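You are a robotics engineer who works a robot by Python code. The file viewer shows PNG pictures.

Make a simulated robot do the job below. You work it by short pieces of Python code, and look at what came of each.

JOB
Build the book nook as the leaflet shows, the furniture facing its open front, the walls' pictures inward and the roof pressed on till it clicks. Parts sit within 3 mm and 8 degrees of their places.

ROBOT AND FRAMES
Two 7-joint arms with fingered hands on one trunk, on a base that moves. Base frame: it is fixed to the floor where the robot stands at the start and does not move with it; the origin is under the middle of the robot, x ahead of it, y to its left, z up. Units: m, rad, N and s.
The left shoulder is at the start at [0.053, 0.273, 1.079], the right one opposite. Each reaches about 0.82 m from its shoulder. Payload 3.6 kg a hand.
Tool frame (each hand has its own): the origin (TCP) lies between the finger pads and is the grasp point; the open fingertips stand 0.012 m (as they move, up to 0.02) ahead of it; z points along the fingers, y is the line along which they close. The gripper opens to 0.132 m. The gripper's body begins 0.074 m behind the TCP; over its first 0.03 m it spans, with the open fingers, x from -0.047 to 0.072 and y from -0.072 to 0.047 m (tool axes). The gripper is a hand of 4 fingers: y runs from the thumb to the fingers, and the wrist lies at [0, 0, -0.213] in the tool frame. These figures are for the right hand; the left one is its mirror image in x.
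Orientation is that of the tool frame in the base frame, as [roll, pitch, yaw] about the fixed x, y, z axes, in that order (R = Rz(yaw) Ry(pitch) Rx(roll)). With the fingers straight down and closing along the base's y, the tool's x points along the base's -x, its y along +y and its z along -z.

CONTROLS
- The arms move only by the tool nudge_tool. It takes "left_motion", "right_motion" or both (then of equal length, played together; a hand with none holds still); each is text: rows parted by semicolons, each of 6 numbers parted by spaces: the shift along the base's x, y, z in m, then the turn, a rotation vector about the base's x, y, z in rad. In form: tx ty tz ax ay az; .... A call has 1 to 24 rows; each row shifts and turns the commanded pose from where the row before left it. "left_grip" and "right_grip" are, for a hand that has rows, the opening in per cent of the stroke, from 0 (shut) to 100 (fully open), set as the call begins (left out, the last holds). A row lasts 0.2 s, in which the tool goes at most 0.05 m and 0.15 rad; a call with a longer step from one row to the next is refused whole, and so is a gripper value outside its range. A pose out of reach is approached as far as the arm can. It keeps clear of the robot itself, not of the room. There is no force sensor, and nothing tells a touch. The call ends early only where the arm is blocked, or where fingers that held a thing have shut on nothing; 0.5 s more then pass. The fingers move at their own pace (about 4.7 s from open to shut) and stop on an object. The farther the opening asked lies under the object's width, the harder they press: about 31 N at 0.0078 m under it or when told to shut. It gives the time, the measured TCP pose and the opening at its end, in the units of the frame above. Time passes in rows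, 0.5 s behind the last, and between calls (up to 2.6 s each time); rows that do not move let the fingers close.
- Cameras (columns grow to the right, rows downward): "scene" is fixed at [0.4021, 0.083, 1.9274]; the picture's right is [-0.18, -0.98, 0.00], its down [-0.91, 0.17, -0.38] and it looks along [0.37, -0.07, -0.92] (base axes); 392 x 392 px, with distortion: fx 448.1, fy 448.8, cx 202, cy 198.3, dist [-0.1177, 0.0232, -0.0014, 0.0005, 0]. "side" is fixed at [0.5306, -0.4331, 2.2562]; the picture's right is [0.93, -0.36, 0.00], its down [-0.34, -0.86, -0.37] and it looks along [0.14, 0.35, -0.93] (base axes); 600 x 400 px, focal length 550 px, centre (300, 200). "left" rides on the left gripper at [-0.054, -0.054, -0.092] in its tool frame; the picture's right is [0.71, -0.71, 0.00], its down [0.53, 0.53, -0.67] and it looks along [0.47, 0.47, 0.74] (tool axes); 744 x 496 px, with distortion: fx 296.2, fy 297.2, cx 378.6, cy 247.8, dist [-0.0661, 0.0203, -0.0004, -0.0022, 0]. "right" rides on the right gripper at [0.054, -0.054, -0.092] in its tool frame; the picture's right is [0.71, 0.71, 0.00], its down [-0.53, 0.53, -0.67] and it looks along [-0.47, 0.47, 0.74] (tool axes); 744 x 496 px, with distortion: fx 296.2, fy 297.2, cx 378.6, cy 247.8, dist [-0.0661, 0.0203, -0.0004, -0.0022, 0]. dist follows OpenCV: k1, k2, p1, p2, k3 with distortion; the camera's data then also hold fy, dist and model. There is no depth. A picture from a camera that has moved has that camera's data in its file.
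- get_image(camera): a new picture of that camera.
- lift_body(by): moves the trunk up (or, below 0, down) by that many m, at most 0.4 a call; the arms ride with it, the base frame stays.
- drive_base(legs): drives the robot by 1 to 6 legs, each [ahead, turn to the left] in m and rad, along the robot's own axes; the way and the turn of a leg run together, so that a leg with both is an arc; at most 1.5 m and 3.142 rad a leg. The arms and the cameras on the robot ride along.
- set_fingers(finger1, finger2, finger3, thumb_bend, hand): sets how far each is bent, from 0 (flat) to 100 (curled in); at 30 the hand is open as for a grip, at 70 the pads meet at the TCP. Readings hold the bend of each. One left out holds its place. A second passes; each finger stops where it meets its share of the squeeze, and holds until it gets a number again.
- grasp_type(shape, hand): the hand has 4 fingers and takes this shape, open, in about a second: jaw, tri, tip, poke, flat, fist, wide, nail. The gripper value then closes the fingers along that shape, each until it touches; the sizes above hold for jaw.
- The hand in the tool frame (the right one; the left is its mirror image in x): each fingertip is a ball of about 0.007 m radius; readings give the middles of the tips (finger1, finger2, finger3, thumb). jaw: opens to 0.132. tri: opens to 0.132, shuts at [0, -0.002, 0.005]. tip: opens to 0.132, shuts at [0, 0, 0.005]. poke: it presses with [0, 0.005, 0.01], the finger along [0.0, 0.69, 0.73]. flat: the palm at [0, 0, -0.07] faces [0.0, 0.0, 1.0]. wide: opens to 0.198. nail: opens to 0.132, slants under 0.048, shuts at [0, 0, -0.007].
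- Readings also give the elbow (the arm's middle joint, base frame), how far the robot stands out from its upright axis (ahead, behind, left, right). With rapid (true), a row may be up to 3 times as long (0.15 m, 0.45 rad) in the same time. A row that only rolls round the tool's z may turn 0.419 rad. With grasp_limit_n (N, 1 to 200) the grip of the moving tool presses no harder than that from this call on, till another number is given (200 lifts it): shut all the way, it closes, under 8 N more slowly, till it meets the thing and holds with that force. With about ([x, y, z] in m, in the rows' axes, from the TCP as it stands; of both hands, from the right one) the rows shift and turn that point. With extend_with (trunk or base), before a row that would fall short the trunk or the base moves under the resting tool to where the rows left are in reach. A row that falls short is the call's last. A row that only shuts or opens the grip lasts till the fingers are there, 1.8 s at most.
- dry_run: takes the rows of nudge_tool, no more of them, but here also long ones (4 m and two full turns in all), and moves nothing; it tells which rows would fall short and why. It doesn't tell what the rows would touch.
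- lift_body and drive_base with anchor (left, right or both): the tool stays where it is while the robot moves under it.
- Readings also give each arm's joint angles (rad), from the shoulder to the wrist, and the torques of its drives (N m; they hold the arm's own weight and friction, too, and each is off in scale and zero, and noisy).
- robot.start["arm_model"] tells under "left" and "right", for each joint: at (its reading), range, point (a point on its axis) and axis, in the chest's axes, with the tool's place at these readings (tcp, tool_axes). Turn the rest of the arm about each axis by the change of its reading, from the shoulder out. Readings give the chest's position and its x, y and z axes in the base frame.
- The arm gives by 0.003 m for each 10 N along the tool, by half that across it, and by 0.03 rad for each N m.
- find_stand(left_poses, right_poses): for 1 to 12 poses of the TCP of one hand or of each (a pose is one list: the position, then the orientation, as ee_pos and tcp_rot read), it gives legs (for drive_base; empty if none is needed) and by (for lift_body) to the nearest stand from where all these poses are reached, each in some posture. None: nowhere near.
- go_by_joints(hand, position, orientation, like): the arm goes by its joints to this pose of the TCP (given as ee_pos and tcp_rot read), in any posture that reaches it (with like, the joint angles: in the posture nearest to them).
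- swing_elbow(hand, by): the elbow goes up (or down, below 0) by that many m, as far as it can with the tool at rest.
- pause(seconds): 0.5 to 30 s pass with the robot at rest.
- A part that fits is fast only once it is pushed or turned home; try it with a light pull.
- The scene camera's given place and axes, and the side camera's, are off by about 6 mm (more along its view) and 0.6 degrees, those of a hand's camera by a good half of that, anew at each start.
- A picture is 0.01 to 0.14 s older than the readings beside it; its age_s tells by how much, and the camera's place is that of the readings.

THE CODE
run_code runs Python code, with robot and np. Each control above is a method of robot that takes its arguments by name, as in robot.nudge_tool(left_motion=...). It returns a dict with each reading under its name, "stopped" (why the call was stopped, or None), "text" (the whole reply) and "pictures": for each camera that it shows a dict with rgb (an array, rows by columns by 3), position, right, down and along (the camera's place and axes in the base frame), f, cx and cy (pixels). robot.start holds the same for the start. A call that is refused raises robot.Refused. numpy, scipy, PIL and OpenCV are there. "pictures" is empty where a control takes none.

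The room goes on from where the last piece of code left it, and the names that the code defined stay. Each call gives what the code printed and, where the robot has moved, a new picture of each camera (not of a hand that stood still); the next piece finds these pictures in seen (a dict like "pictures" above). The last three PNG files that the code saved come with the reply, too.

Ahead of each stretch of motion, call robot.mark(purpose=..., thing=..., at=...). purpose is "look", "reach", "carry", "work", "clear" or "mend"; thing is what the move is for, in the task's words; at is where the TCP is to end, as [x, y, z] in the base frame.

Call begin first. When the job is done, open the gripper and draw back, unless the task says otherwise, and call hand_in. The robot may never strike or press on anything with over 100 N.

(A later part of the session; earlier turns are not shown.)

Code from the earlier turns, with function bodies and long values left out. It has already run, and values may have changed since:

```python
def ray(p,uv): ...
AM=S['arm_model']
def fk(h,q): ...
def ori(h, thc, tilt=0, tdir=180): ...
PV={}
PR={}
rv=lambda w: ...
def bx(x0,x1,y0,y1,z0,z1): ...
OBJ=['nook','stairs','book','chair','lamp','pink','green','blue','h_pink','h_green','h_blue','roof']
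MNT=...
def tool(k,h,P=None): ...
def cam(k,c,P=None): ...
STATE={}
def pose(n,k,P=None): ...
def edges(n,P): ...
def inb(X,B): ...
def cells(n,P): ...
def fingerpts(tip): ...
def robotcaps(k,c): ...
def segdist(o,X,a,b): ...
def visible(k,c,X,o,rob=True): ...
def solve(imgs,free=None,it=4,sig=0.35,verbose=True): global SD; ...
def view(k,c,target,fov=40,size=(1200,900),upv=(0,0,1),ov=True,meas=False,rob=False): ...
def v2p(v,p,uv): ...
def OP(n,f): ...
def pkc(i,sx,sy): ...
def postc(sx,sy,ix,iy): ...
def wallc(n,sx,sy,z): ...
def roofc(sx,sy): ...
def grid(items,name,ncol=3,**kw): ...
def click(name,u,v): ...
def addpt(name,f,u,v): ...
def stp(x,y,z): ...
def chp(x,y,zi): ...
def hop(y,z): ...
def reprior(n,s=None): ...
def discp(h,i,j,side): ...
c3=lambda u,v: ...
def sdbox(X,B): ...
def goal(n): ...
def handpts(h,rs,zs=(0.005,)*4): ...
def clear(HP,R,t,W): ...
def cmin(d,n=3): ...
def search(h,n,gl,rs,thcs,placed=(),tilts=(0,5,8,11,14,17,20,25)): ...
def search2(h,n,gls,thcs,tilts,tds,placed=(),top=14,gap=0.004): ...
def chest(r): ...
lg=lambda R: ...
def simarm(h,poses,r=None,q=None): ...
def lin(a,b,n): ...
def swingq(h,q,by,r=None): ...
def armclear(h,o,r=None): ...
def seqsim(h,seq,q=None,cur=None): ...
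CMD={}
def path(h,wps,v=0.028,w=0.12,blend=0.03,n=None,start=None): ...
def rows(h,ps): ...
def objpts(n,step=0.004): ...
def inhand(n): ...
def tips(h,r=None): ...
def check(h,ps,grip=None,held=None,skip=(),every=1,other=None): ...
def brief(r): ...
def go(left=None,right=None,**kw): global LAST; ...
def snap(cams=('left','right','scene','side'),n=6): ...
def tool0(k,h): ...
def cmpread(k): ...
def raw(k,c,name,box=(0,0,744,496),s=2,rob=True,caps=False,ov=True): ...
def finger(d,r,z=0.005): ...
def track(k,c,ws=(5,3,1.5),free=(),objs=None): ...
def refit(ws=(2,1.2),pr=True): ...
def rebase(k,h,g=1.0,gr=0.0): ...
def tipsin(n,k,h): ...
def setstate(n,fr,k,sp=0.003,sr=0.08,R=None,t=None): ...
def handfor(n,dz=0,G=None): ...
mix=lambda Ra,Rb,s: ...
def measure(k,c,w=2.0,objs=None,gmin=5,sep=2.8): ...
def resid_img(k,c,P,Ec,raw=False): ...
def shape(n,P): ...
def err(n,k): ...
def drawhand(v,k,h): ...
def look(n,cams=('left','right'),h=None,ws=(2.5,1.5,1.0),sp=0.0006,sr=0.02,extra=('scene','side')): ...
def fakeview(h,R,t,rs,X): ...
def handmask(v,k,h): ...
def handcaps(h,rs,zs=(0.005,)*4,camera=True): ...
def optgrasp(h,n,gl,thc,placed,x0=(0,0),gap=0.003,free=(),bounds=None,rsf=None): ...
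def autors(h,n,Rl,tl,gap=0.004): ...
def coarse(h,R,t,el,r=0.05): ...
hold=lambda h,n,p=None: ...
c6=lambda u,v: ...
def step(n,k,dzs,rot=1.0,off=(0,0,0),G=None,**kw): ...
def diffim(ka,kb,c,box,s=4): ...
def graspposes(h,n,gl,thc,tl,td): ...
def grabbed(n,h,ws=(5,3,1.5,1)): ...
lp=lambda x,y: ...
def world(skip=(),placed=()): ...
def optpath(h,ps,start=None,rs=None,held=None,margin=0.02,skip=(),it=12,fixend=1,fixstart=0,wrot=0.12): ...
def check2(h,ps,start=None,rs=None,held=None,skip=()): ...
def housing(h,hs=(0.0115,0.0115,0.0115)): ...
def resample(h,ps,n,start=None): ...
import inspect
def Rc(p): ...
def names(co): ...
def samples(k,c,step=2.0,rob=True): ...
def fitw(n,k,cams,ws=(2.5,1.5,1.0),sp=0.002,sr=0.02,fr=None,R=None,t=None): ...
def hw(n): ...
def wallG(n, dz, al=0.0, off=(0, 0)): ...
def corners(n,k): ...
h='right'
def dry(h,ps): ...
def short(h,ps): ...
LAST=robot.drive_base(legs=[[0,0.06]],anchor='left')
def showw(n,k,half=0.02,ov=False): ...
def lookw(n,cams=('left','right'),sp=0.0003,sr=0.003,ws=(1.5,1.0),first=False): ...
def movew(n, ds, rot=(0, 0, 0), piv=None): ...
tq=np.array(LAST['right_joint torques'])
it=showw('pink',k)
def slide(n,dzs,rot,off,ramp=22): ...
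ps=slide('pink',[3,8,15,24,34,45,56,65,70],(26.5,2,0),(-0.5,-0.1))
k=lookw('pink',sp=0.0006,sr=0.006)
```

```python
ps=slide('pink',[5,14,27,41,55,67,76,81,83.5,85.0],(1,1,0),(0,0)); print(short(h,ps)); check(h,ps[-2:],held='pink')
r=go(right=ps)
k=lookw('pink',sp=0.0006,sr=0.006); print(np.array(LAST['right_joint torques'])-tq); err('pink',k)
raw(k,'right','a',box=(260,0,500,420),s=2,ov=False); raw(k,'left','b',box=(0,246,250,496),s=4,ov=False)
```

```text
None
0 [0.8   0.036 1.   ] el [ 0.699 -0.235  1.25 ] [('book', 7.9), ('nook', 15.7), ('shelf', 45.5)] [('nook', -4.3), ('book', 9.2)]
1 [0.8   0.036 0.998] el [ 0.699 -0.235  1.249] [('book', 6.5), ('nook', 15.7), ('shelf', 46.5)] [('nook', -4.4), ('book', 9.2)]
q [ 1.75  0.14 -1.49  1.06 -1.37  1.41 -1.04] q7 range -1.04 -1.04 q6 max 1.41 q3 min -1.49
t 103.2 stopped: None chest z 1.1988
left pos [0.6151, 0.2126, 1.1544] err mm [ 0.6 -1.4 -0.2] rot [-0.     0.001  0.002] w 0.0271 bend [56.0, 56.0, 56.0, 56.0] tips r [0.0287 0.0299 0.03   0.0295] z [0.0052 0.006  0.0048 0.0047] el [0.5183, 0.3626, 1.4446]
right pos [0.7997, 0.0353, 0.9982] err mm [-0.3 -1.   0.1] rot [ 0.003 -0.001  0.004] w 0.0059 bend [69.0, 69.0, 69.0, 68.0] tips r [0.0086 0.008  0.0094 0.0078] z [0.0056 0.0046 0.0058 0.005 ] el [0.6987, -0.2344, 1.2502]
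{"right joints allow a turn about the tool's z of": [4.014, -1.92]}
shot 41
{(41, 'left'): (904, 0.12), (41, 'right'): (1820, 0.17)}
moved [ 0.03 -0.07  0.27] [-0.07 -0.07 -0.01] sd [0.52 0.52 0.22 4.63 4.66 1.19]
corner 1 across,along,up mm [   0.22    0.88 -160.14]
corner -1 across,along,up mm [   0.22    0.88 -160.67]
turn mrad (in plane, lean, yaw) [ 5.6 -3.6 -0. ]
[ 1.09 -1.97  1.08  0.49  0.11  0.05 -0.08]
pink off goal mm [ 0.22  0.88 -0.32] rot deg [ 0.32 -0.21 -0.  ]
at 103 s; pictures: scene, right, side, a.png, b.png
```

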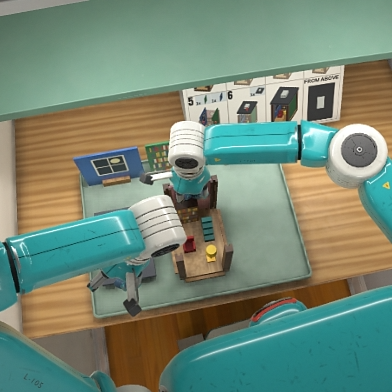

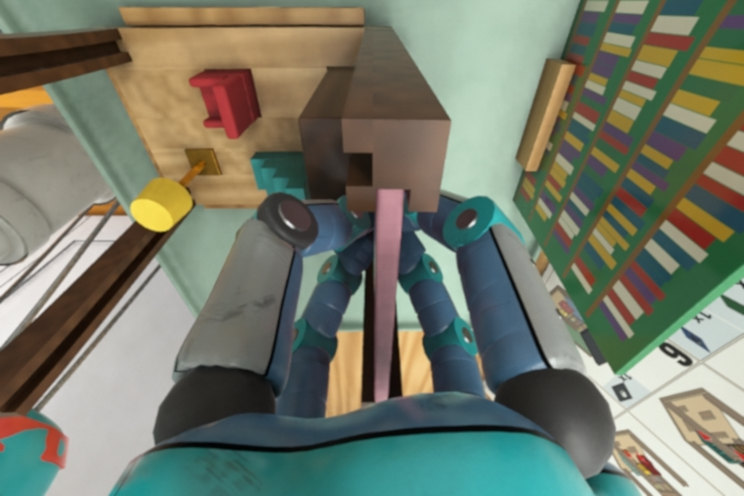

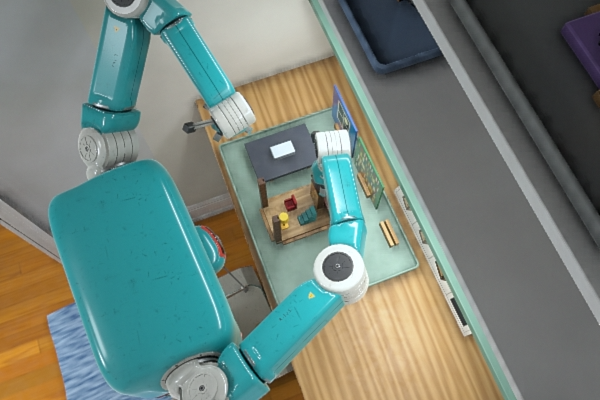

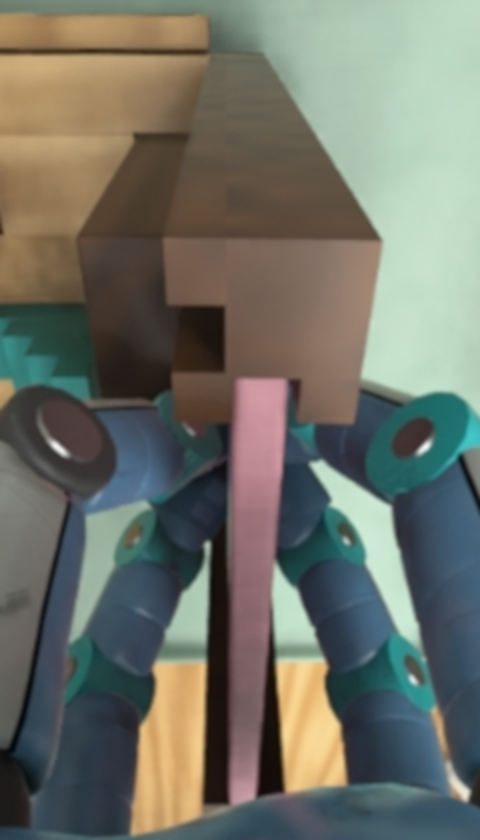

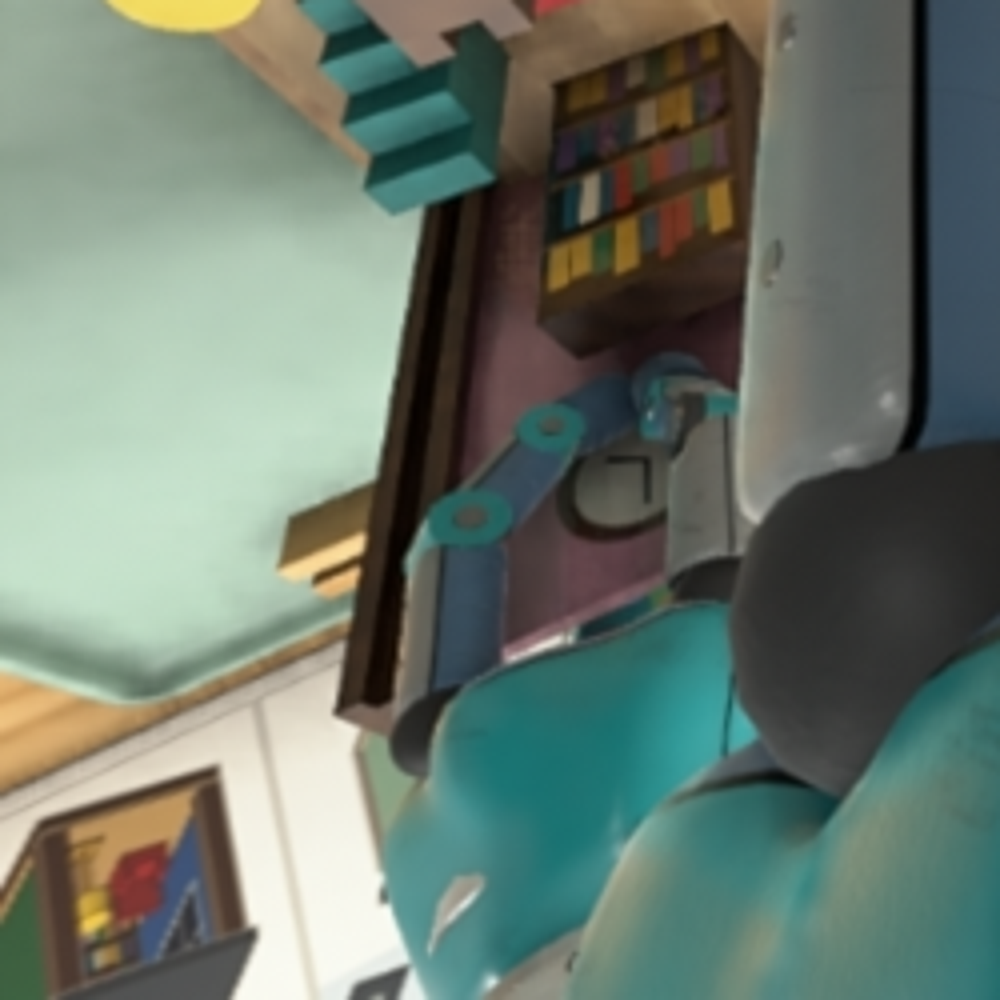

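```python
H=PV['walld'][3]
print(np.round(chest(LAST)[0]+chest(LAST)[1]@fk('left',np.array(LAST['left_joint angles']))[2][1],3))
for name,g0,b0 in(('A',0,0),('B',-180,-180),('C',-90,-90),('D',90,90)):
    print(name)
    seq=[('mid',(0.74,0.15,1.10),(-184+g0)/2,20,220),('pre',(0.86,0.0455,1.05),g0,26,180),('swing',-0.06),('pick',(0.919,0.0455,0.983),g0,0,0),('lift',(0.919,0.0455,1.012),g0,0,0),('side',(0.87,-0.06,1.012),g0-45,0,0),('side2',(0.79,-0.06,1.012),g0-90,0,0),('over',(0.7226,-0.0153,1.17),g0-90,0,0),('in',(0.7226,-0.0153,0.998),g0-90,0,0),
     ('up',(0.7226,-0.0153,1.07),g0-90,0,0),('preb',(0.86,0.2105,1.05),b0,26,180),('pickb',(0.919,0.2105,0.983),b0,0,0),('liftb',(0.919,0.2105,1.012),b0,0,0),('outb',(0.80,0.2,1.012),b0+45,0,0),('overb',(0.7226,0.0865,1.17),b0+90,0,0),('inb',(0.7226,0.0865,0.998),b0+90,0,0),('roof',(0.7427,0.2104,0.91),b0+90,0,0)]
    try: seqsim('left',seq)
    except Exception as e: print(e)
grid([(32,'right',[1.02,0.0,1.05],0.2),(37,'right',[1.02,0.0,1.05],0.2),(0,'scene',[1.02,0.0,1.05],0.2),(0,'side',[1.02,0.0,1.05],0.2)],'lf',ncol=2,size=(700,700))
```

```text
[0.357 0.194 1.233]
A
  mid          [ 2.31  0.95 -2.06  2.12 -1.35  1.13 -1.08  0.56  0.32  1.44] maxy 0.359 lim 0.21 shelf 0.142
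  pre          [ 2.19  0.6  -2.14  1.73 -1.44  0.74  0.61  0.62  0.23  1.4 ] maxy 0.317 lim 0.43 shelf 0.067
  pick         [ 1.69  0.33 -1.67  0.78 -1.21  1.37 -0.14  0.68  0.19  1.24] maxy 0.281 lim 0.63 shelf 0.035
  lift         [ 1.73  0.34 -1.66  0.78 -1.19  1.42 -0.14  0.67  0.2   1.26] maxy 0.196 lim 0.59 shelf 0.010
  side         [ 1.78  0.19 -1.59  0.87 -1.23  1.42 -0.68  0.67  0.15  1.26] maxy 0.193 lim 0.59 shelf 0.016
  side2        [ 1.78  0.37 -1.54  1.39 -1.32  1.36 -1.12  0.67  0.2   1.28] maxy 0.198 lim 0.60 shelf 0.055
  over         [ 2.    0.66 -1.37  1.67 -1.09  1.56 -1.02  0.63  0.26  1.37] maxy 0.259 lim 0.45 shelf 0.123
  in           [ 1.76  0.56 -1.57  1.8  -1.39  1.28 -0.9   0.66  0.26  1.29] maxy 0.262 lim 0.47 shelf 0.120
  up           [ 1.86  0.62 -1.48  1.79 -1.25  1.39 -0.94  0.65  0.26  1.33] maxy 0.262 lim 0.62 shelf 0.103
  preb         [ 1.71  1.15 -1.65  1.87 -1.73  1.05  0.28  0.57  0.41  1.31] maxy 0.413 lim 0.59 shelf 0.067
  pickb        [ 1.59  0.7  -1.63  0.98 -1.28  1.37 -0.32  0.65  0.31  1.25] maxy 0.408 lim 0.64 shelf 0.035
  liftb        [ 1.63  0.72 -1.62  0.98 -1.27  1.41 -0.32  0.65  0.31  1.26] maxy 0.314 lim 0.59 shelf 0.010
  outb         [ 1.72  1.04 -1.72  1.71 -1.3   1.26  0.85  0.6   0.39  1.31] maxy 0.389 lim 0.61 shelf 0.047
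  overb        [ 2.13  0.96 -1.63  1.85 -0.98  1.43  1.91  0.58  0.34  1.41] maxy 0.387 lim 0.58 shelf 0.123
  inb          [ 1.88  0.85 -1.82  1.98 -1.32  1.09  2.08  0.62  0.33  1.34] maxy 0.337 lim 0.53 shelf 0.120
  roof         [ 1.67  1.05 -1.97  1.92 -1.49  0.96  1.81  0.59  0.4   1.29] maxy 0.398 lim 0.52 shelf 0.158
B
  mid          [ 2.15  1.   -1.86  2.12 -1.42  1.28 -2.62  0.57  0.35  1.41] maxy 0.359 lim 0.20 shelf 0.142
  pre          [ 1.96  0.7  -1.83  1.74 -1.64  1.   -2.52  0.64  0.28  1.35] maxy 0.340 lim 0.39 shelf 0.067
  pick         [ 1.61  0.33 -1.47  0.78 -1.41  1.46 -3.26  0.68  0.2   1.22] maxy 0.301 lim -0.26 shelf 0.040
  lift         [ 1.65  0.34 -1.45  0.78 -1.39  1.5  -3.26  0.68  0.2   1.24] maxy 0.201 lim -0.26 shelf 0.015
  side         [ 1.7   0.19 -1.42  0.87 -1.41  1.5  -3.8   0.67  0.15  1.24] maxy 0.199 lim -0.80 shelf 0.018
  side2        [ 1.67  0.36 -1.39  1.39 -1.45  1.47 -4.24  0.67  0.2   1.25] maxy 0.204 lim -1.24 shelf 0.055
  over         [ 1.88  0.62 -1.2   1.67 -1.2   1.69 -4.1   0.65  0.26  1.34] maxy 0.260 lim -1.22 shelf 0.123
  in           [ 1.62  0.55 -1.41  1.8  -1.5   1.43 -4.02  0.67  0.27  1.25] maxy 0.268 lim -1.09 shelf 0.120
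  up           [ 1.72  0.59 -1.31  1.78 -1.36  1.53 -4.04  0.66  0.27  1.29] maxy 0.268 lim -1.04 shelf 0.103
  preb         [ 1.5   1.14 -1.36  1.86 -1.82  1.21 -2.9   0.57  0.42  1.27] maxy 0.425 lim -0.95 shelf 0.067
  pickb        [ 1.49  0.69 -1.4   0.98 -1.46  1.47 -3.44  0.65  0.32  1.22] maxy 0.419 lim -0.44 shelf 0.041
  liftb        [ 1.53  0.71 -1.39  0.98 -1.45  1.52 -3.44  0.65  0.32  1.24] maxy 0.320 lim -0.44 shelf 0.016
  outb         [ 1.51  1.04 -1.41  1.71 -1.44  1.44 -2.26  0.6   0.4   1.26] maxy 0.403 lim -0.33 shelf 0.047
  overb        [ 1.89  0.94 -1.31  1.85 -1.12  1.62 -1.12  0.6   0.35  1.36] maxy 0.401 lim 0.38 shelf 0.123
  inb          [ 1.62  0.87 -1.5   1.99 -1.46  1.34 -1.02  0.63  0.35  1.27] maxy 0.355 lim 0.41 shelf 0.120
  roof         [ 1.4   1.09 -1.61  1.92 -1.62  1.19 -1.33  0.58  0.42  1.23] maxy 0.424 lim 0.52 shelf 0.161
C
  mid          [ 2.23  0.98 -1.95  2.12 -1.39  1.22 -1.84  0.56  0.34  1.42] maxy 0.359 lim 0.20 shelf 0.142
  pre          [ 2.05  0.67 -1.94  1.73 -1.58  0.91 -0.95  0.63  0.26  1.37] maxy 0.331 lim 0.43 shelf 0.067
  pick         [ 1.64  0.33 -1.54  0.78 -1.34  1.43 -1.69  0.68  0.2   1.23] maxy 0.295 lim 0.58 shelf 0.039
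  lift         [ 1.68  0.35 -1.52  0.78 -1.32  1.47 -1.69  0.68  0.2   1.25] maxy 0.200 lim 0.54 shelf 0.013
  side         [ 1.73  0.19 -1.48  0.87 -1.35  1.47 -2.23  0.67  0.15  1.25] maxy 0.197 lim 0.54 shelf 0.017
  side2        [ 1.71  0.37 -1.45  1.39 -1.4   1.43 -2.67  0.67  0.2   1.26] maxy 0.203 lim 0.33 shelf 0.055
  over         [ 1.92  0.64 -1.26  1.67 -1.16  1.64 -2.55  0.64  0.26  1.35] maxy 0.261 lim 0.35 shelf 0.123
  in           [ 1.67  0.56 -1.46  1.8  -1.46  1.38 -2.45  0.67  0.26  1.26] maxy 0.266 lim 0.39 shelf 0.120
  up           [ 1.77  0.6  -1.37  1.78 -1.32  1.48 -2.48  0.66  0.27  1.3 ] maxy 0.266 lim 0.52 shelf 0.103
  preb         [ 1.57  1.15 -1.46  1.86 -1.79  1.16 -1.31  0.57  0.42  1.28] maxy 0.422 lim 0.56 shelf 0.067
  pickb        [ 1.53  0.7  -1.48  0.98 -1.4   1.43 -1.87  0.65  0.32  1.23] maxy 0.416 lim 0.58 shelf 0.039
  liftb        [ 1.57  0.72 -1.47  0.98 -1.38  1.48 -1.88  0.65  0.32  1.25] maxy 0.318 lim 0.53 shelf 0.014
  outb         [ 1.58  1.04 -1.52  1.71 -1.4   1.38 -0.69  0.6   0.4   1.28] maxy 0.399 lim 0.54 shelf 0.047
  overb        [ 1.97  0.96 -1.42  1.85 -1.07  1.55  0.41  0.59  0.35  1.37] maxy 0.397 lim 0.45 shelf 0.123
  inb          [ 1.71  0.87 -1.61  1.99 -1.42  1.26  0.54  0.63  0.35  1.3 ] maxy 0.350 lim 0.48 shelf 0.120
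  roof         [ 1.5   1.08 -1.73  1.92 -1.58  1.11  0.25  0.59  0.42  1.25] maxy 0.417 lim 0.52 shelf 0.161
D
  mid          [ 2.41  0.89 -2.19  2.11 -1.28  1.02 -0.33  0.55  0.3   1.46] maxy 0.358 lim 0.22 shelf 0.142
  pre          [ 2.42  0.38 -2.48  1.72 -0.98  0.41  1.95  0.59  0.16  1.44] maxy 0.294 lim 0.08 shelf 0.067
  pick         [ 1.74  0.32 -1.82  0.78 -1.06  1.32  1.4   0.67  0.19  1.25] maxy 0.256 lim 0.59 shelf 0.032
  lift         [ 1.79  0.34 -1.8   0.78 -1.04  1.36  1.4   0.67  0.19  1.27] maxy 0.189 lim 0.65 shelf 0.007
  side         [ 1.83  0.19 -1.71  0.87 -1.1   1.36  0.87  0.67  0.14  1.27] maxy 0.187 lim 0.59 shelf 0.015
  side2        [ 1.86  0.37 -1.65  1.39 -1.21  1.27  0.42  0.67  0.19  1.3 ] maxy 0.191 lim 0.61 shelf 0.055
  over         [ 2.09  0.67 -1.49  1.67 -1.01  1.47  0.5   0.62  0.25  1.4 ] maxy 0.255 lim 0.53 shelf 0.123
  in           [ 1.86  0.56 -1.69  1.8  -1.3   1.17  0.64  0.66  0.25  1.32] maxy 0.256 lim 0.56 shelf 0.120
  up           [ 1.96  0.62 -1.6   1.79 -1.17  1.28  0.59  0.64  0.25  1.35] maxy 0.254 lim 0.71 shelf 0.103
  preb         [ 1.88  1.13 -1.88  1.86 -1.66  0.92  1.87  0.57  0.4   1.34] maxy 0.398 lim 0.59 shelf 0.067
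  pickb        [ 1.66  0.69 -1.79  0.98 -1.14  1.29  1.22  0.65  0.31  1.26] maxy 0.393 lim 0.69 shelf 0.031
  liftb        [ 1.7   0.71 -1.78  0.98 -1.13  1.34  1.22  0.65  0.31  1.28] maxy 0.306 lim 0.66 shelf 0.006
  outb         [ 1.88  1.01 -1.94  1.71 -1.18  1.13  2.37  0.6   0.37  1.34] maxy 0.371 lim 0.62 shelf 0.047
  overb        [ 2.31  0.93 -1.89  1.85 -0.85  1.29  3.37  0.56  0.31  1.44] maxy 0.369 lim -0.37 shelf 0.123
  inb          [ 2.08  0.77 -2.06  1.98 -1.16  0.9   3.56  0.62  0.29  1.38] maxy 0.315 lim -0.56 shelf 0.120
  roof         [ 1.86  0.95 -2.24  1.91 -1.35  0.76  3.34  0.61  0.36  1.33] maxy 0.364 lim -0.55 shelf 0.151
at 103 s; pictures: lf.png
```

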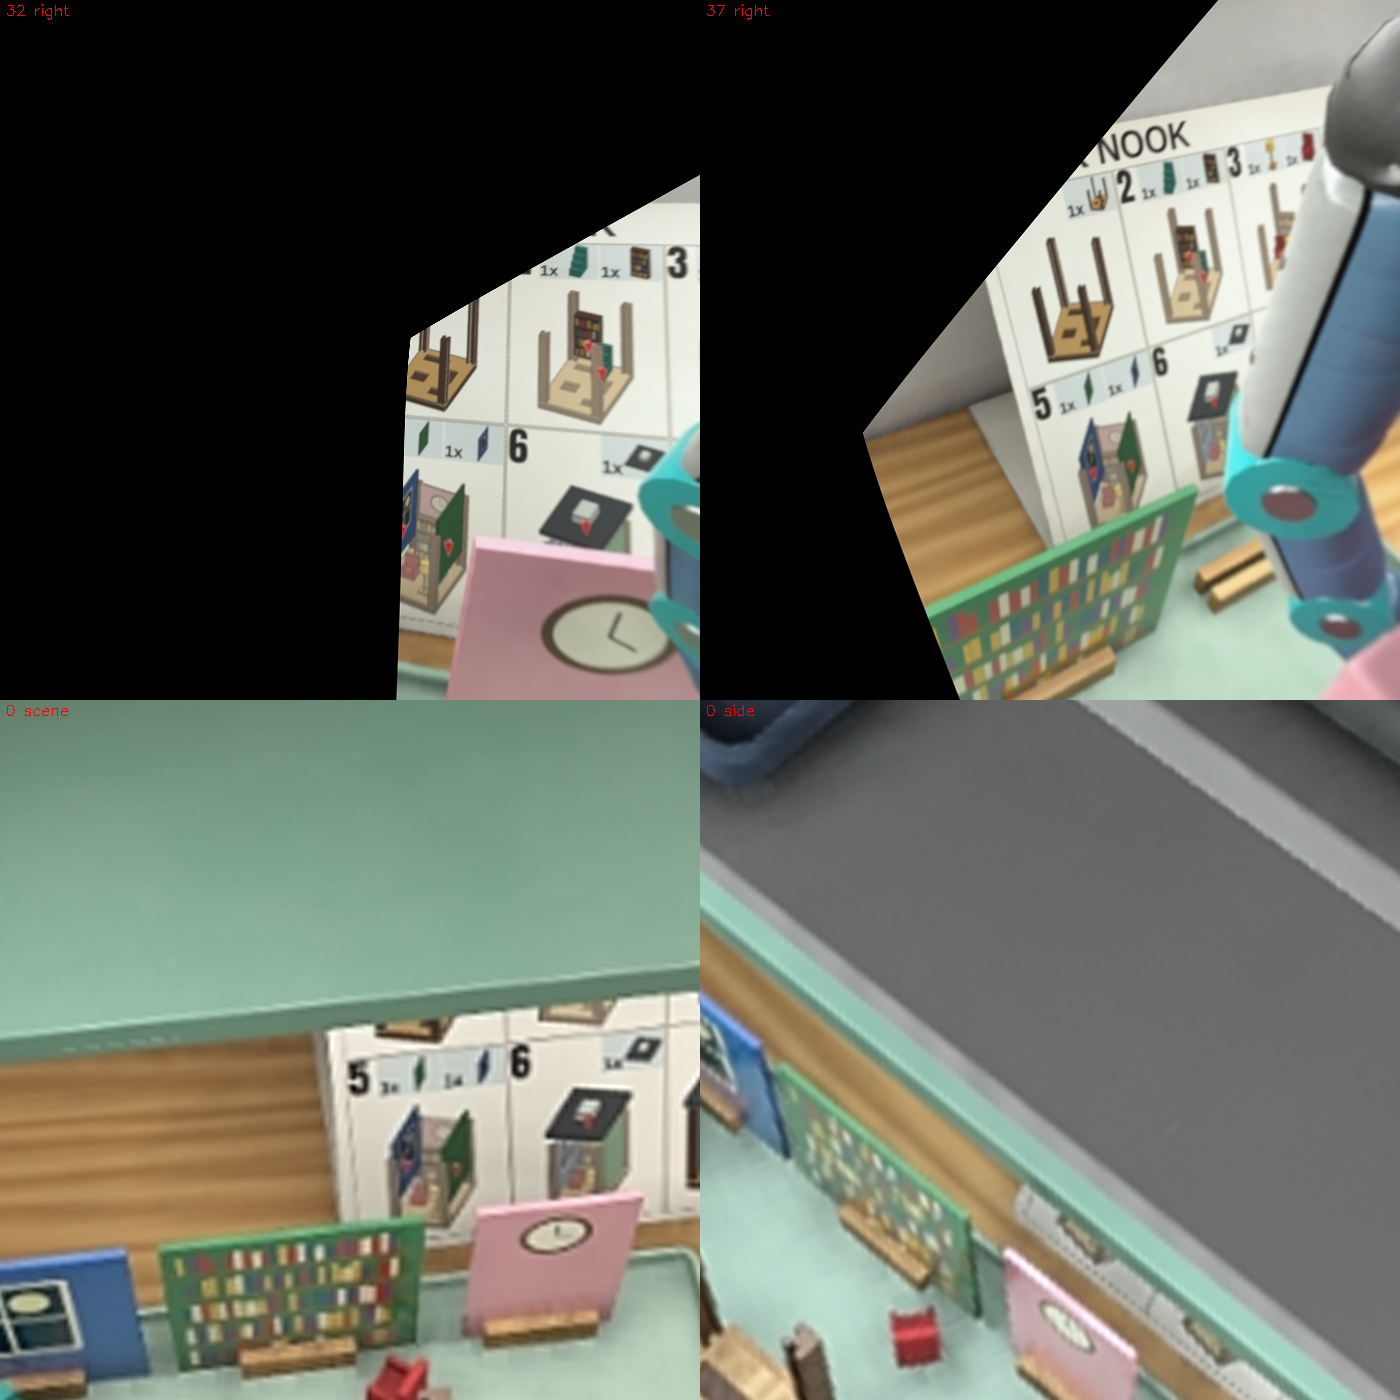

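```python
def tri2(name,pts):
    A=np.zeros((3,3));b=np.zeros(3);Ls=[]
    for u,v in pts:
        kk,c,uv=click(name,u,v); p=cam(kk,c); d=np.ravel(ray(p,uv)); d=d/np.linalg.norm(d); M=np.eye(3)-np.outer(d,d); A+=M; b+=M@p['position']; Ls.append((M,p['position']))
    x=np.linalg.solve(A,b); return x,[round(float(np.linalg.norm(M@(x-o))),4) for M,o in Ls]
print(tri2('lf',[(518,447),(1160,361),(520,1062)])); print(tri2('lf',[(525,260),(1127,187)])); print(tri2('lf',[(1018,394),(325,1057)])); print(tri2('lf',[(677,264),(1234,162)]))
```

```text
(array([ 1.051 , -0.1102,  0.9745]), [0.0004, 0.0006, 0.0003])
(array([ 1.117 , -0.1122,  1.0886]), [0.0004, 0.0004])
(array([1.0552, 0.0088, 0.9915]), [0.0029, 0.0029])
(array([ 1.1186, -0.2121,  1.0884]), [0.0, 0.0])
at 103 s; pictures: none, as the robot has not moved
```

```python
src=inspect.getsource(world).replace("np.array([bx(0.985,1.1,-0.42,0.05,zm,1.2)])","np.array([bx(0.98+0.577*0.04*i,1.2,-0.45,0.03,zm,zm+0.04*(i+1)) for i in range(8)])"); exec(src)
imgs=[(41,'right'),(40,'right'),(30,'right'),(30,'left'),(41,'left')]
old=PV['nookd'].copy(); print(PR['nookd'])
for w_ in(3,1.5,1):
    for a in imgs: measure(*a,w_,objs=[o for o in OBJ if o!='pink'],sep=2.4)
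    solve(imgs,free=['nookd'],it=2)
print(old,PV['nookd'],SD['nookd'],sep='\n')
raw(41,'right','a',box=(320,100,470,230),s=7)
rng=np.random.default_rng(0); cur=(CMD['right'][0],np.array([0.8,0.036,1.075])); q0=simarm('right',lin(CMD['right'],cur,4))[-1,:7]
KP=np.array([[0.644,-0.023,1.045],[0.80,-0.023,1.045],[0.637,0.087,1.045],[0.7226,0.0356,1.075],[0.64,-0.023,1.07],[0.81,-0.023,1.07]]); res=[]; rg=np.array(AM['right']['range'])
W=world(); HP=handpts('right',[0.022]*4)
for i in range(60000):
    t=rng.uniform([0.58,-0.33,0.92],[0.92,-0.1,1.1]); a=(rng.uniform(-150,200),rng.uniform(0,70),rng.uniform(0,360)); R=ori('right',*a); c_=t+R@MNT['right'][0]; wr=t-0.213*R[:,2]
    if c_[2]>1.05 or wr[0]<0.6 or wr[1]<-0.36: continue
    X=HP[0]@R.T+t
    if ((X[:,1]+HP[1]>-0.185)&(X[:,0]+HP[1]>0.66)).any() or (X[:,1]+HP[1]>-0.09).any() or X[:,2].min()<0.91 or X[:,0].min()<0.55: continue
    ok,_,u=fakeview('right',R,t,[0.022]*4,KP)
    if not ok.all() or ((KP-c_)@(R@MNT['right'][1][:,2])).min()<0.08: continue
    o=simarm('right',lin(cur,(R,t),10),q=q0)
    if len(o)<10: continue
    res.append((o[:,8].min(),t,a,c_,o[-1],np.linalg.norm(lg(R@cur[0].T)),u))
res.sort(key=lambda r:-r[0])
for r_ in res[:25]: print(r_[1].round(3),np.round(r_[2]),'cam',r_[3].round(3),'q',r_[4].round(2),'rot %.2f'%r_[5])
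```

```text
(array([0.0861, 0.0591, 0.016 , 0.005 , 0.1601, 0.0161, 0.0059, 0.0046, 0.0081]), array([0.003, 0.003, 0.003, 0.   , 0.004, 0.001, 0.001, 0.001, 0.001]))
{(41, 'right'): (1780, 0.15), (40, 'right'): (1616, 0.14), (30, 'right'): (1082, 0.21), (30, 'left'): (575, 0.14), (41, 'left'): (931, 0.15)}
{(41, 'right'): (1707, 0.14), (40, 'right'): (1563, 0.13), (30, 'right'): (1010, 0.17), (30, 'left'): (574, 0.14), (41, 'left'): (912, 0.13)}
{(41, 'right'): (1678, 0.13), (40, 'right'): (1522, 0.13), (30, 'right'): (945, 0.15), (30, 'left'): (573, 0.14), (41, 'left'): (908, 0.13)}
[0.0861 0.059  0.016  0.005  0.1601 0.0161 0.0059 0.0046 0.0081]
[0.086  0.0589 0.0157 0.005  0.1601 0.0161 0.0059 0.0045 0.008 ]
[0.     0.     0.0001 0.     0.0001 0.     0.     0.     0.    ]
no ik at [ 0.8459 -0.134   1.0298]
no ik at [ 0.8392 -0.1547  1.041 ]
no ik at [ 0.8301 -0.1803  1.08  ]
no ik at [ 0.87   -0.1396  1.0253]
no ik at [ 0.8509 -0.1095  1.0357]
[ 0.867 -0.224  1.004] [ 23.  60. 316.] cam [ 0.985 -0.238  1.023] q [ 1.34  0.49 -1.27  0.35 -0.7   1.99 -0.88  0.72 -0.38  1.16] rot 1.54
[ 0.862 -0.215  1.073] [-23.  64. 315.] cam [ 0.963 -0.275  1.05 ] q [ 1.4   0.64 -1.27  0.61 -0.53  1.94  0.11  0.72 -0.41  1.19] rot 2.19
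[ 0.882 -0.273  0.999] [  2.  35. 326.] cam [ 0.993 -0.293  1.039] q [ 1.46  0.73 -1.47  0.81 -0.89  1.74 -0.38  0.71 -0.44  1.21] rot 1.64
[ 0.893 -0.263  0.961] [-124.   42.  319.] cam [ 0.895 -0.366  1.023] q [ 1.32  0.53 -1.12  0.43 -1.14  1.88 -4.63  0.72 -0.39  1.16] rot 2.58
at 103 s; pictures: a.png
```

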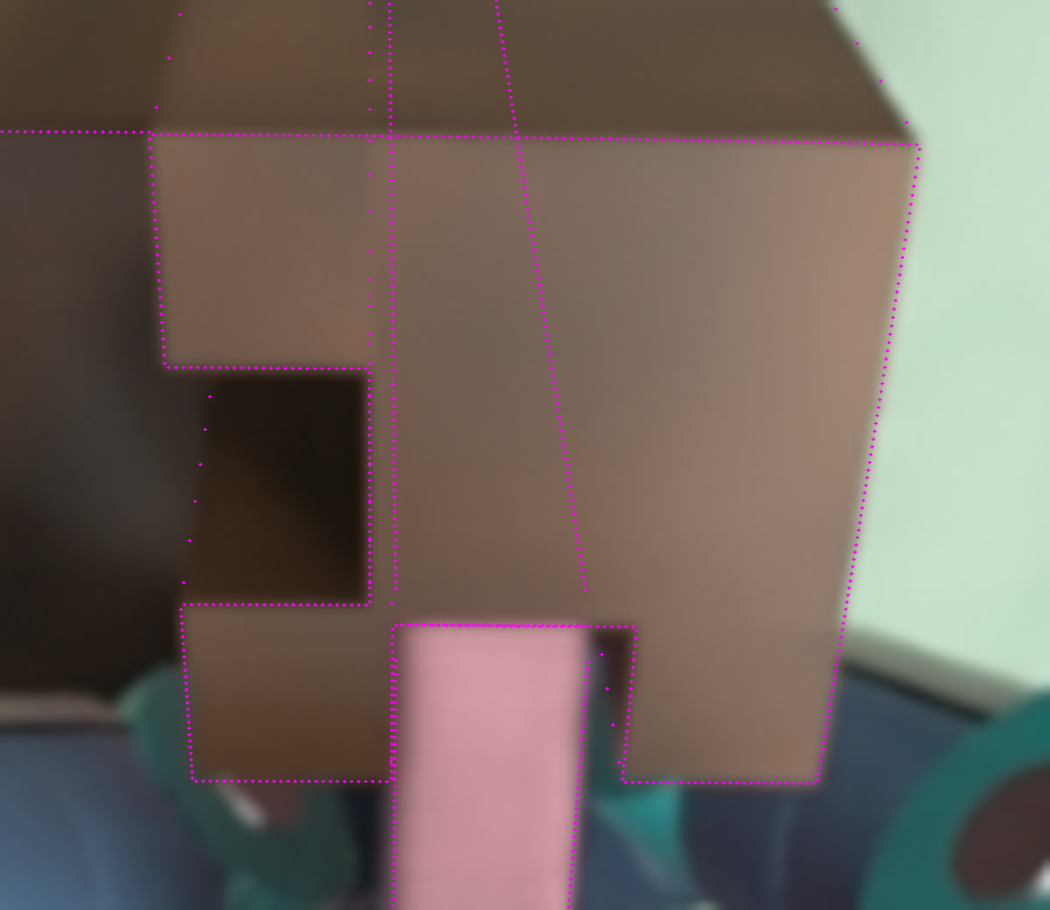

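```python
PV['nookd'][2]=0.016; PV['walld'][0]=0.0023
res=[]; KP2=KP[[0,1,3,4,5]]
for i in range(60000):
    t=rng.uniform([0.74,-0.30,0.905],[0.92,-0.19,1.02]); a=(rng.uniform(-50,50),rng.uniform(0,45),rng.uniform(250,380)); R=ori('right',*a); c_=t+R@MNT['right'][0]; wr=t-0.213*R[:,2]
    if c_[2]>1.04 or np.linalg.norm(wr-[0.405,-0.35,1.233])>0.575: continue
    X=HP[0]@R.T+t
    if (X[:,1]+HP[1]>-0.18).any() or X[:,2].min()<0.905: continue
    ok,_,u=fakeview('right',R,t,[0.022]*4,KP2)
    if not ok.all() or u[:,1].max()>465: continue
    o=simarm('right',lin(cur,(R,t),6),q=q0)
    if len(o)<6 or o[:,8].min()<-0.5: continue
    ro=np.linalg.norm(lg(R@cur[0].T)); res.append((np.linalg.norm(c_-KP[1])+0.05*ro,t,a,c_,o[-1],ro,u))
res.sort(key=lambda r:r[0])
for r_ in res[:15]: print(round(r_[0],3),r_[1].round(3),np.round(r_[2]),'cam',r_[3].round(3),'q',r_[4].round(2),'rot %.2f'%r_[5],r_[6][[0,1,4]].round(0).tolist())
```

```text
0.38 [ 0.907 -0.208  0.947] [ 11.  40. 292.] cam [ 1.003 -0.244  1.007] q [ 1.27  0.74 -1.3   0.96 -0.9   1.33 -0.58  0.7  -0.46  1.17] rot 1.53 [[185.0, 331.0], [92.0, 263.0], [42.0, 279.0]]
0.384 [ 0.904 -0.23   0.967] [  6.  27. 297.] cam [ 0.998 -0.257  1.036] q [ 1.39  0.81 -1.41  1.09 -1.01  1.34 -0.35  0.7  -0.46  1.2 ] rot 1.54 [[174.0, 358.0], [66.0, 296.0], [13.0, 320.0]]
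0.411 [ 0.909 -0.243  0.959] [ 12.  44. 292.] cam [ 1.006 -0.283  1.016] q [ 1.24  0.8  -1.26  0.92 -0.84  1.4  -0.69  0.69 -0.47  1.17] rot 1.55 [[186.0, 290.0], [106.0, 211.0], [63.0, 220.0]]
0.417 [ 0.872 -0.274  0.975] [  2.  38. 316.] cam [ 0.981 -0.302  1.015] q [ 1.37  0.82 -1.42  0.95 -0.85  1.61 -0.39  0.7  -0.47  1.2 ] rot 1.66 [[189.0, 282.0], [58.0, 229.0], [16.0, 252.0]]
0.427 [ 0.897 -0.27   0.958] [  6.  38. 294.] cam [ 0.994 -0.309  1.016] q [ 1.27  0.89 -1.33  1.05 -0.88  1.38 -0.53  0.69 -0.5   1.18] rot 1.60 [[176.0, 305.0], [74.0, 232.0], [28.0, 245.0]]
0.438 [ 0.877 -0.275  0.932] [  2.  43. 298.] cam [ 0.979 -0.32   0.976] q [ 1.21  0.87 -1.33  1.01 -0.81  1.41 -0.53  0.68 -0.5   1.16] rot 1.69 [[187.0, 297.0], [68.0, 234.0], [24.0, 249.0]]
0.443 [ 0.906 -0.29   0.968] [  6.  36. 295.] cam [ 1.003 -0.325  1.028] q [ 1.3   0.89 -1.34  0.99 -0.89  1.43 -0.57  0.69 -0.49  1.19] rot 1.57 [[168.0, 299.0], [69.0, 224.0], [25.0, 237.0]]
0.446 [ 0.917 -0.285  0.959] [ -0.  27. 296.] cam [ 1.01  -0.32   1.025] q [ 1.36  0.86 -1.42  1.01 -0.99  1.38 -0.38  0.7  -0.48  1.2 ] rot 1.64 [[172.0, 361.0], [60.0, 307.0], [16.0, 329.0]]
0.448 [ 0.919 -0.291  0.965] [  9.  37. 289.] cam [ 1.012 -0.328  1.031] q [ 1.28  0.89 -1.31  0.96 -0.89  1.39 -0.67  0.69 -0.5   1.18] rot 1.53 [[157.0, 299.0], [69.0, 218.0], [25.0, 227.0]]
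0.464 [ 0.917 -0.296  0.942] [ -1.  31. 292.] cam [ 1.011 -0.337  1.005] q [ 1.3   0.87 -1.38  0.96 -0.94  1.36 -0.47  0.69 -0.49  1.18] rot 1.66 [[171.0, 352.0], [63.0, 297.0], [20.0, 316.0]]
at 103 s; pictures: none, as the robot has not moved
```

```python
setstate('pink','world',k)
Ra,ta=CMD['right']; RO,tO=ori('right',3,36,295),np.array([0.895,-0.235,0.955])
pr=[(Ra,ta)]*3+path('right',[(Ra,ta+[0,0,0.078]),(mix(Ra,RO,0.3),[0.795,-0.085,1.074]),(mix(Ra,RO,0.7),[0.80,-0.19,0.995]),(RO,tO)],v=0.026,w=0.12,blend=0.022,n=21)
Rl0,tl0=CMD['left']
wl=[(ori('left',-140,26,255),[0.64,0.215,1.15]),(ori('left',-92,23,232),[0.70,0.195,1.135]),(ori('left',-46,23,205),[0.79,0.125,1.095]),(ori('left',0,26,180),[0.868,0.0455,1.055])]
pl=path('left',wl,v=0.03,w=0.145,blend=0.03,n=26)
print(max(np.linalg.norm(lg(b[0]@a[0].T)) for a,b in zip(pl,pl[1:])))
pl=pl[:24]
check('right',pr,grip=22,other=pl); check('left',pl,grip=33,other=pr,every=2)
ok,_,u=fakeview('right',RO,tO,[0.022]*4,KP); print(ok,u.round(0).tolist())
print(short('right',pr),short('left',pl))
```

```text
0.14008805145661155
0 [0.8   0.036 0.998] el [ 0.699 -0.235  1.248] [('pink', -2.2), ('book', 5.9), ('nook', 15.6)] 
1 [0.8   0.036 0.998] el [ 0.699 -0.235  1.248] [('pink', -0.2), ('book', 5.6), ('nook', 15.6)] 
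2 [0.8   0.036 0.998] el [ 0.699 -0.235  1.248] [('pink', 1.7), ('book', 5.5), ('nook', 15.8)] 
3 [0.8   0.036 1.007] el [ 0.699 -0.235  1.253] [('pink', 3.6), ('book', 14.6), ('nook', 15.9)] 
4 [0.8   0.036 1.025] el [ 0.698 -0.236  1.263] [('pink', 5.4), ('nook', 16.0), ('shelf', 29.2)] 
5 [0.8   0.036 1.049] el [ 0.696 -0.236  1.276] [('pink', 5.5), ('nook', 17.9), ('shelf', 19.4)] 
6 [0.8   0.032 1.068] el [ 0.696 -0.24   1.286] [('shelf', 15.3), ('pink', 15.9), ('nook', 23.4)] 
7 [0.799 0.017 1.075] el [ 0.701 -0.258  1.29 ] [('shelf', 10.8), ('nook', 19.8), ('pink', 22.4)] 
8 [ 0.798 -0.007  1.075] el [ 0.708 -0.285  1.29 ] [('shelf', 4.2), ('fore', 16.3), ('nook', 17.5)] 
9 [ 0.797 -0.03   1.075] el [ 0.713 -0.313  1.289] [('shelf', -2.1), ('fore', 10.0), ('nook', 17.2)] 
10 [ 0.796 -0.054  1.075] el [ 0.716 -0.34   1.288] [('shelf', -8.0), ('fore', 4.1), ('nook', 22.9)] 
11 [ 0.796 -0.076  1.073] el [ 0.716 -0.366  1.285] [('shelf', -13.7), ('fore', -1.5), ('nook', 34.9)] 
12 [ 0.796 -0.096  1.065] el [ 0.716 -0.39   1.279] [('shelf', -18.8), ('fore', -6.6), ('nook', 48.1)] 
13 [ 0.796 -0.114  1.052] el [ 0.714 -0.411  1.27 ] [('shelf', -16.7), ('fore', -4.4), ('nook', 59.0)] 
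14 [ 0.797 -0.131  1.039] el [ 0.711 -0.431  1.261] [('shelf', -6.8), ('fore', 5.5), ('nook', 71.3)] 
15 [ 0.798 -0.149  1.026] el [ 0.706 -0.451  1.252] [('shelf', 7.1), ('fore', 19.4), ('nook', 84.8)] 
16 [ 0.799 -0.166  1.013] el [ 0.7   -0.47   1.243] [('shelf', 22.7), ('fore', 34.7), ('nook', 101.9)] 
17 [ 0.802 -0.183  1.   ] el [ 0.693 -0.487  1.234] [('shelf', 38.4), ('fore', 48.9), ('table', 112.0)] 
18 [ 0.813 -0.196  0.99 ] el [ 0.69  -0.495  1.226] [('shelf', 52.5), ('fore', 59.3), ('table', 100.8)] 
19 [ 0.832 -0.205  0.981] el [ 0.69  -0.495  1.217] [('shelf', 64.8), ('fore', 66.9), ('table', 91.5)] 
20 [ 0.852 -0.215  0.973] el [ 0.691 -0.492  1.208] [('leaflet', 73.2), ('fore', 74.6), ('shelf', 77.0)] 
21 [ 0.872 -0.224  0.965] el [ 0.693 -0.487  1.198] [('leaflet', 49.3), ('table', 73.3), ('fore', 82.6)] 
22 [ 0.887 -0.231  0.958] el [ 0.695 -0.482  1.191] [('leaflet', 31.6), ('table', 66.3), ('fore', 89.0)] 
23 [ 0.895 -0.235  0.955] el [ 0.696 -0.478  1.187] [('leaflet', 23.1), ('table', 62.9), ('fore', 92.2)] 
q [ 1.32  0.84 -1.38  1.08 -0.89  1.31 -0.41] q7 range -1.05 -0.39 q6 max 1.52 q3 min -1.48
0 [0.616 0.214 1.154] el [0.516 0.362 1.444] [('nook', 128.6), ('arm', 132.0), ('pink', 202.9)] 
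2 [0.624 0.214 1.153] el [0.51  0.365 1.446] [('nook', 126.7), ('arm', 128.9), ('pink', 199.2)] 
4 [0.633 0.215 1.151] el [0.505 0.367 1.448] [('nook', 118.5), ('arm', 124.4), ('shelf', 197.5)] 
6 [0.645 0.213 1.149] el [0.503 0.368 1.449] [('arm', 111.7), ('nook', 114.3), ('shelf', 190.0)] 
8 [0.663 0.207 1.144] el [0.506 0.366 1.449] [('nook', 112.0), ('arm', 134.7), ('pink', 170.6)] 
10 [0.682 0.201 1.139] el [0.51  0.362 1.449] [('nook', 118.3), ('pink', 150.5), ('shelf', 162.6)] 
12 [0.703 0.192 1.133] el [0.517 0.355 1.449] [('nook', 104.5), ('pink', 132.8), ('shelf', 148.4)] 
14 [0.731 0.171 1.121] el [0.536 0.339 1.445] [('nook', 95.3), ('pink', 107.2), ('shelf', 128.0)] 
16 [0.76  0.148 1.108] el [0.556 0.321 1.44 ] [('nook', 61.8), ('pink', 71.5), ('shelf', 108.2)] 
18 [0.789 0.125 1.095] el [0.574 0.301 1.432] [('nook', 34.0), ('pink', 38.6), ('shelf', 81.9)] 
20 [0.815 0.099 1.082] el [0.592 0.284 1.42 ] [('nook', 14.6), ('pink', 19.7), ('shelf', 65.8)] 
22 [0.841 0.073 1.069] el [0.608 0.266 1.407] [('pink', 9.8), ('nook', 16.1), ('shelf', 59.0)] 
23 [0.853 0.06  1.063] el [0.615 0.257 1.4  ] [('pink', 13.5), ('nook', 17.1), ('green', 49.3)] 
q [ 2.16  0.67 -2.06  1.75 -1.44  0.85  0.4 ] q7 range -2.62 0.4 q6 max 1.63 q3 min -2.07
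[False  True  True  True False  True] [[198.0, 333.0], [95.0, 270.0], [151.0, 291.0], [100.0, 302.0], [184.0, 351.0], [51.0, 289.0]]
None (17, 'row 17: the arm would meet the other arm')
at 103 s; pictures: scene, side
```

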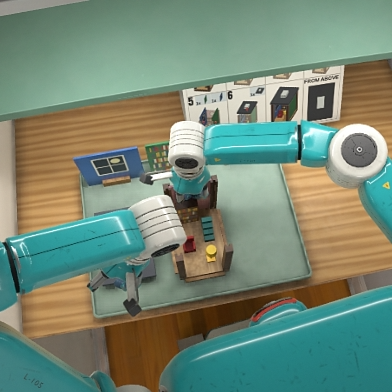

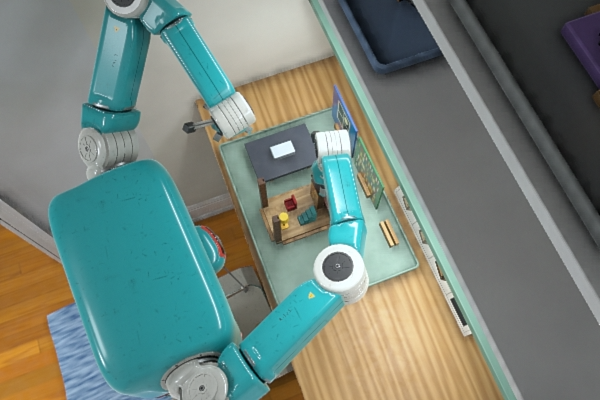

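```python
RO,tO=ori('right',3,36,295),np.array([0.888,-0.24,0.957])
pr=[(Ra,ta)]*3+path('right',[(Ra,ta+[0,0,0.080]),(ori('right',62,11,262),[0.785,-0.085,1.074]),(ori('right',28,27,275),[0.80,-0.185,0.995]),(RO,tO)],v=0.026,w=0.12,blend=0.022,n=21)
wl=[(ori('left',-140,26,255),[0.645,0.212,1.15]),(ori('left',-92,23,232),[0.71,0.195,1.14]),(ori('left',-46,23,205),[0.80,0.125,1.11]),(ori('left',0,26,180),[0.875,0.0455,1.058])]
plf=path('left',wl,v=0.03,w=0.145,blend=0.03,n=25); pl=resample('left',plf,24)
for p_ in(pl,pr): print(max(np.linalg.norm(lg(b[0]@a[0].T)) for a,b in zip(p_,p_[1:])))
pl=plf[:24]
print(max(np.linalg.norm(lg(b[0]@a[0].T)) for a,b in zip(pl,pl[1:])))
check('right',pr,grip=22,other=pl); check('left',pl,grip=33,other=pr,every=2)
print(robot.dry_run(left_motion=rows('left',pl),right_motion=rows('right',pr))['text'])
```

```text
0.15218586448119184
0.11087730841769526
0.1460984299019442
0 [0.8   0.036 0.998] el [ 0.699 -0.235  1.248] [('pink', -2.2), ('book', 5.9), ('nook', 15.6)] 
1 [0.8   0.036 0.998] el [ 0.699 -0.235  1.248] [('pink', -0.2), ('book', 5.6), ('nook', 15.6)] 
2 [0.8   0.036 0.998] el [ 0.699 -0.235  1.248] [('pink', 1.7), ('book', 5.5), ('nook', 15.8)] 
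3 [0.8   0.036 1.007] el [ 0.699 -0.235  1.254] [('pink', 3.6), ('book', 14.8), ('nook', 15.9)] 
4 [0.8   0.036 1.026] el [ 0.698 -0.236  1.264] [('pink', 5.4), ('nook', 16.0), ('shelf', 28.8)] 
5 [0.8   0.036 1.05 ] el [ 0.696 -0.236  1.276] [('pink', 5.6), ('nook', 18.2), ('shelf', 19.0)] 
6 [0.799 0.032 1.069] el [ 0.696 -0.242  1.287] [('shelf', 16.9), ('pink', 17.4), ('nook', 24.5)] 
7 [0.798 0.016 1.077] el [ 0.702 -0.265  1.294] [('shelf', 18.2), ('nook', 21.3), ('pink', 23.6)] 
8 [ 0.795 -0.007  1.077] el [ 0.71  -0.3    1.296] [('nook', 18.8), ('shelf', 20.8), ('pink', 23.7)] 
9 [ 0.792 -0.031  1.076] el [ 0.713 -0.333  1.298] [('nook', 19.6), ('pink', 24.0), ('shelf', 24.2)] 
10 [ 0.789 -0.055  1.075] el [ 0.713 -0.366  1.299] [('nook', 25.5), ('shelf', 28.4), ('pink', 35.0)] 
11 [ 0.787 -0.078  1.072] el [ 0.711 -0.396  1.298] [('shelf', 31.4), ('nook', 37.1), ('fore', 43.5)] 
12 [ 0.787 -0.097  1.064] el [ 0.707 -0.422  1.291] [('shelf', 29.5), ('fore', 41.6), ('nook', 49.2)] 
13 [ 0.789 -0.114  1.051] el [ 0.703 -0.444  1.281] [('shelf', 26.5), ('fore', 38.7), ('nook', 60.6)] 
14 [ 0.792 -0.13   1.038] el [ 0.698 -0.466  1.27 ] [('shelf', 28.1), ('fore', 40.3), ('nook', 73.6)] 
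15 [ 0.794 -0.147  1.025] el [ 0.69  -0.487  1.259] [('shelf', 34.2), ('fore', 46.5), ('nook', 88.7)] 
16 [ 0.797 -0.164  1.012] el [ 0.682 -0.506  1.249] [('shelf', 44.2), ('fore', 56.5), ('nook', 105.3)] 
17 [ 0.801 -0.18   0.999] el [ 0.673 -0.522  1.24 ] [('shelf', 54.2), ('fore', 66.5), ('table', 110.5)] 
18 [ 0.813 -0.193  0.989] el [ 0.671 -0.527  1.23 ] [('shelf', 58.6), ('fore', 70.8), ('table', 100.8)] 
19 [ 0.831 -0.204  0.982] el [ 0.674 -0.523  1.221] [('shelf', 63.7), ('fore', 73.1), ('table', 93.5)] 
20 [ 0.849 -0.216  0.974] el [ 0.678 -0.516  1.211] [('shelf', 74.7), ('fore', 77.4), ('table', 84.6)] 
21 [ 0.867 -0.227  0.966] el [ 0.684 -0.505  1.201] [('leaflet', 60.9), ('table', 75.3), ('fore', 83.3)] 
22 [ 0.881 -0.236  0.96 ] el [ 0.689 -0.495  1.193] [('leaflet', 39.6), ('table', 68.3), ('fore', 88.8)] 
23 [ 0.888 -0.24   0.957] el [ 0.692 -0.488  1.189] [('leaflet', 29.2), ('table', 64.9), ('fore', 91.8)] 
q [ 1.31  0.87 -1.37  1.13 -0.89  1.3  -0.4 ] q7 range -1.05 -0.23 q6 max 1.51 q3 min -1.48
0 [0.617 0.214 1.154] el [0.516 0.362 1.444] [('nook', 128.6), ('arm', 131.6), ('pink', 202.5)] 
2 [0.627 0.213 1.153] el [0.512 0.364 1.446] [('nook', 125.0), ('arm', 126.5), ('pink', 197.2)] 
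4 [0.638 0.212 1.151] el [0.507 0.365 1.448] [('nook', 116.2), ('arm', 119.9), ('shelf', 193.3)] 
6 [0.653 0.21  1.149] el [0.506 0.364 1.45 ] [('arm', 103.5), ('nook', 112.5), ('shelf', 182.8)] 
8 [0.674 0.204 1.146] el [0.509 0.362 1.449] [('nook', 115.0), ('arm', 120.5), ('pink', 162.3)] 
10 [0.695 0.199 1.142] el [0.513 0.358 1.449] [('nook', 118.5), ('pink', 144.0), ('arm', 146.4)] 
12 [0.72  0.187 1.137] el [0.523 0.349 1.449] [('nook', 108.5), ('pink', 127.1), ('shelf', 132.3)] 
14 [0.75  0.164 1.127] el [0.542 0.332 1.445] [('nook', 90.3), ('pink', 100.6), ('shelf', 109.5)] 
16 [0.781 0.14  1.116] el [0.561 0.312 1.44 ] [('nook', 57.6), ('pink', 64.9), ('shelf', 81.7)] 
18 [0.809 0.115 1.103] el [0.579 0.292 1.431] [('nook', 41.3), ('pink', 47.0), ('shelf', 58.4)] 
20 [0.835 0.088 1.086] el [0.598 0.273 1.418] [('nook', 18.6), ('pink', 21.6), ('shelf', 53.3)] 
22 [0.86  0.061 1.068] el [0.614 0.253 1.403] [('pink', 22.3), ('nook', 26.3), ('shelf', 43.7)] 
23 [0.87  0.051 1.061] el [0.62  0.244 1.397] [('nook', 26.3), ('pink', 28.3), ('green', 38.6)] 
q [ 2.15  0.63 -2.08  1.68 -1.41  0.81  0.47] q7 range -2.62 0.47 q6 max 1.63 q3 min -2.08
every row is in reach
left fingertips at the last pose, as now bent (base frame): [[0.891, 0.069, 1.066], [0.853, 0.072, 1.048], [0.851, 0.03, 1.047], [0.89, 0.027, 1.065]]
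right fingertips at the last pose, as now bent (base frame): [[0.892, -0.242, 0.948], [0.881, -0.243, 0.951], [0.88, -0.233, 0.958], [0.892, -0.232, 0.955]]
at 103 s; pictures: scene, side
```

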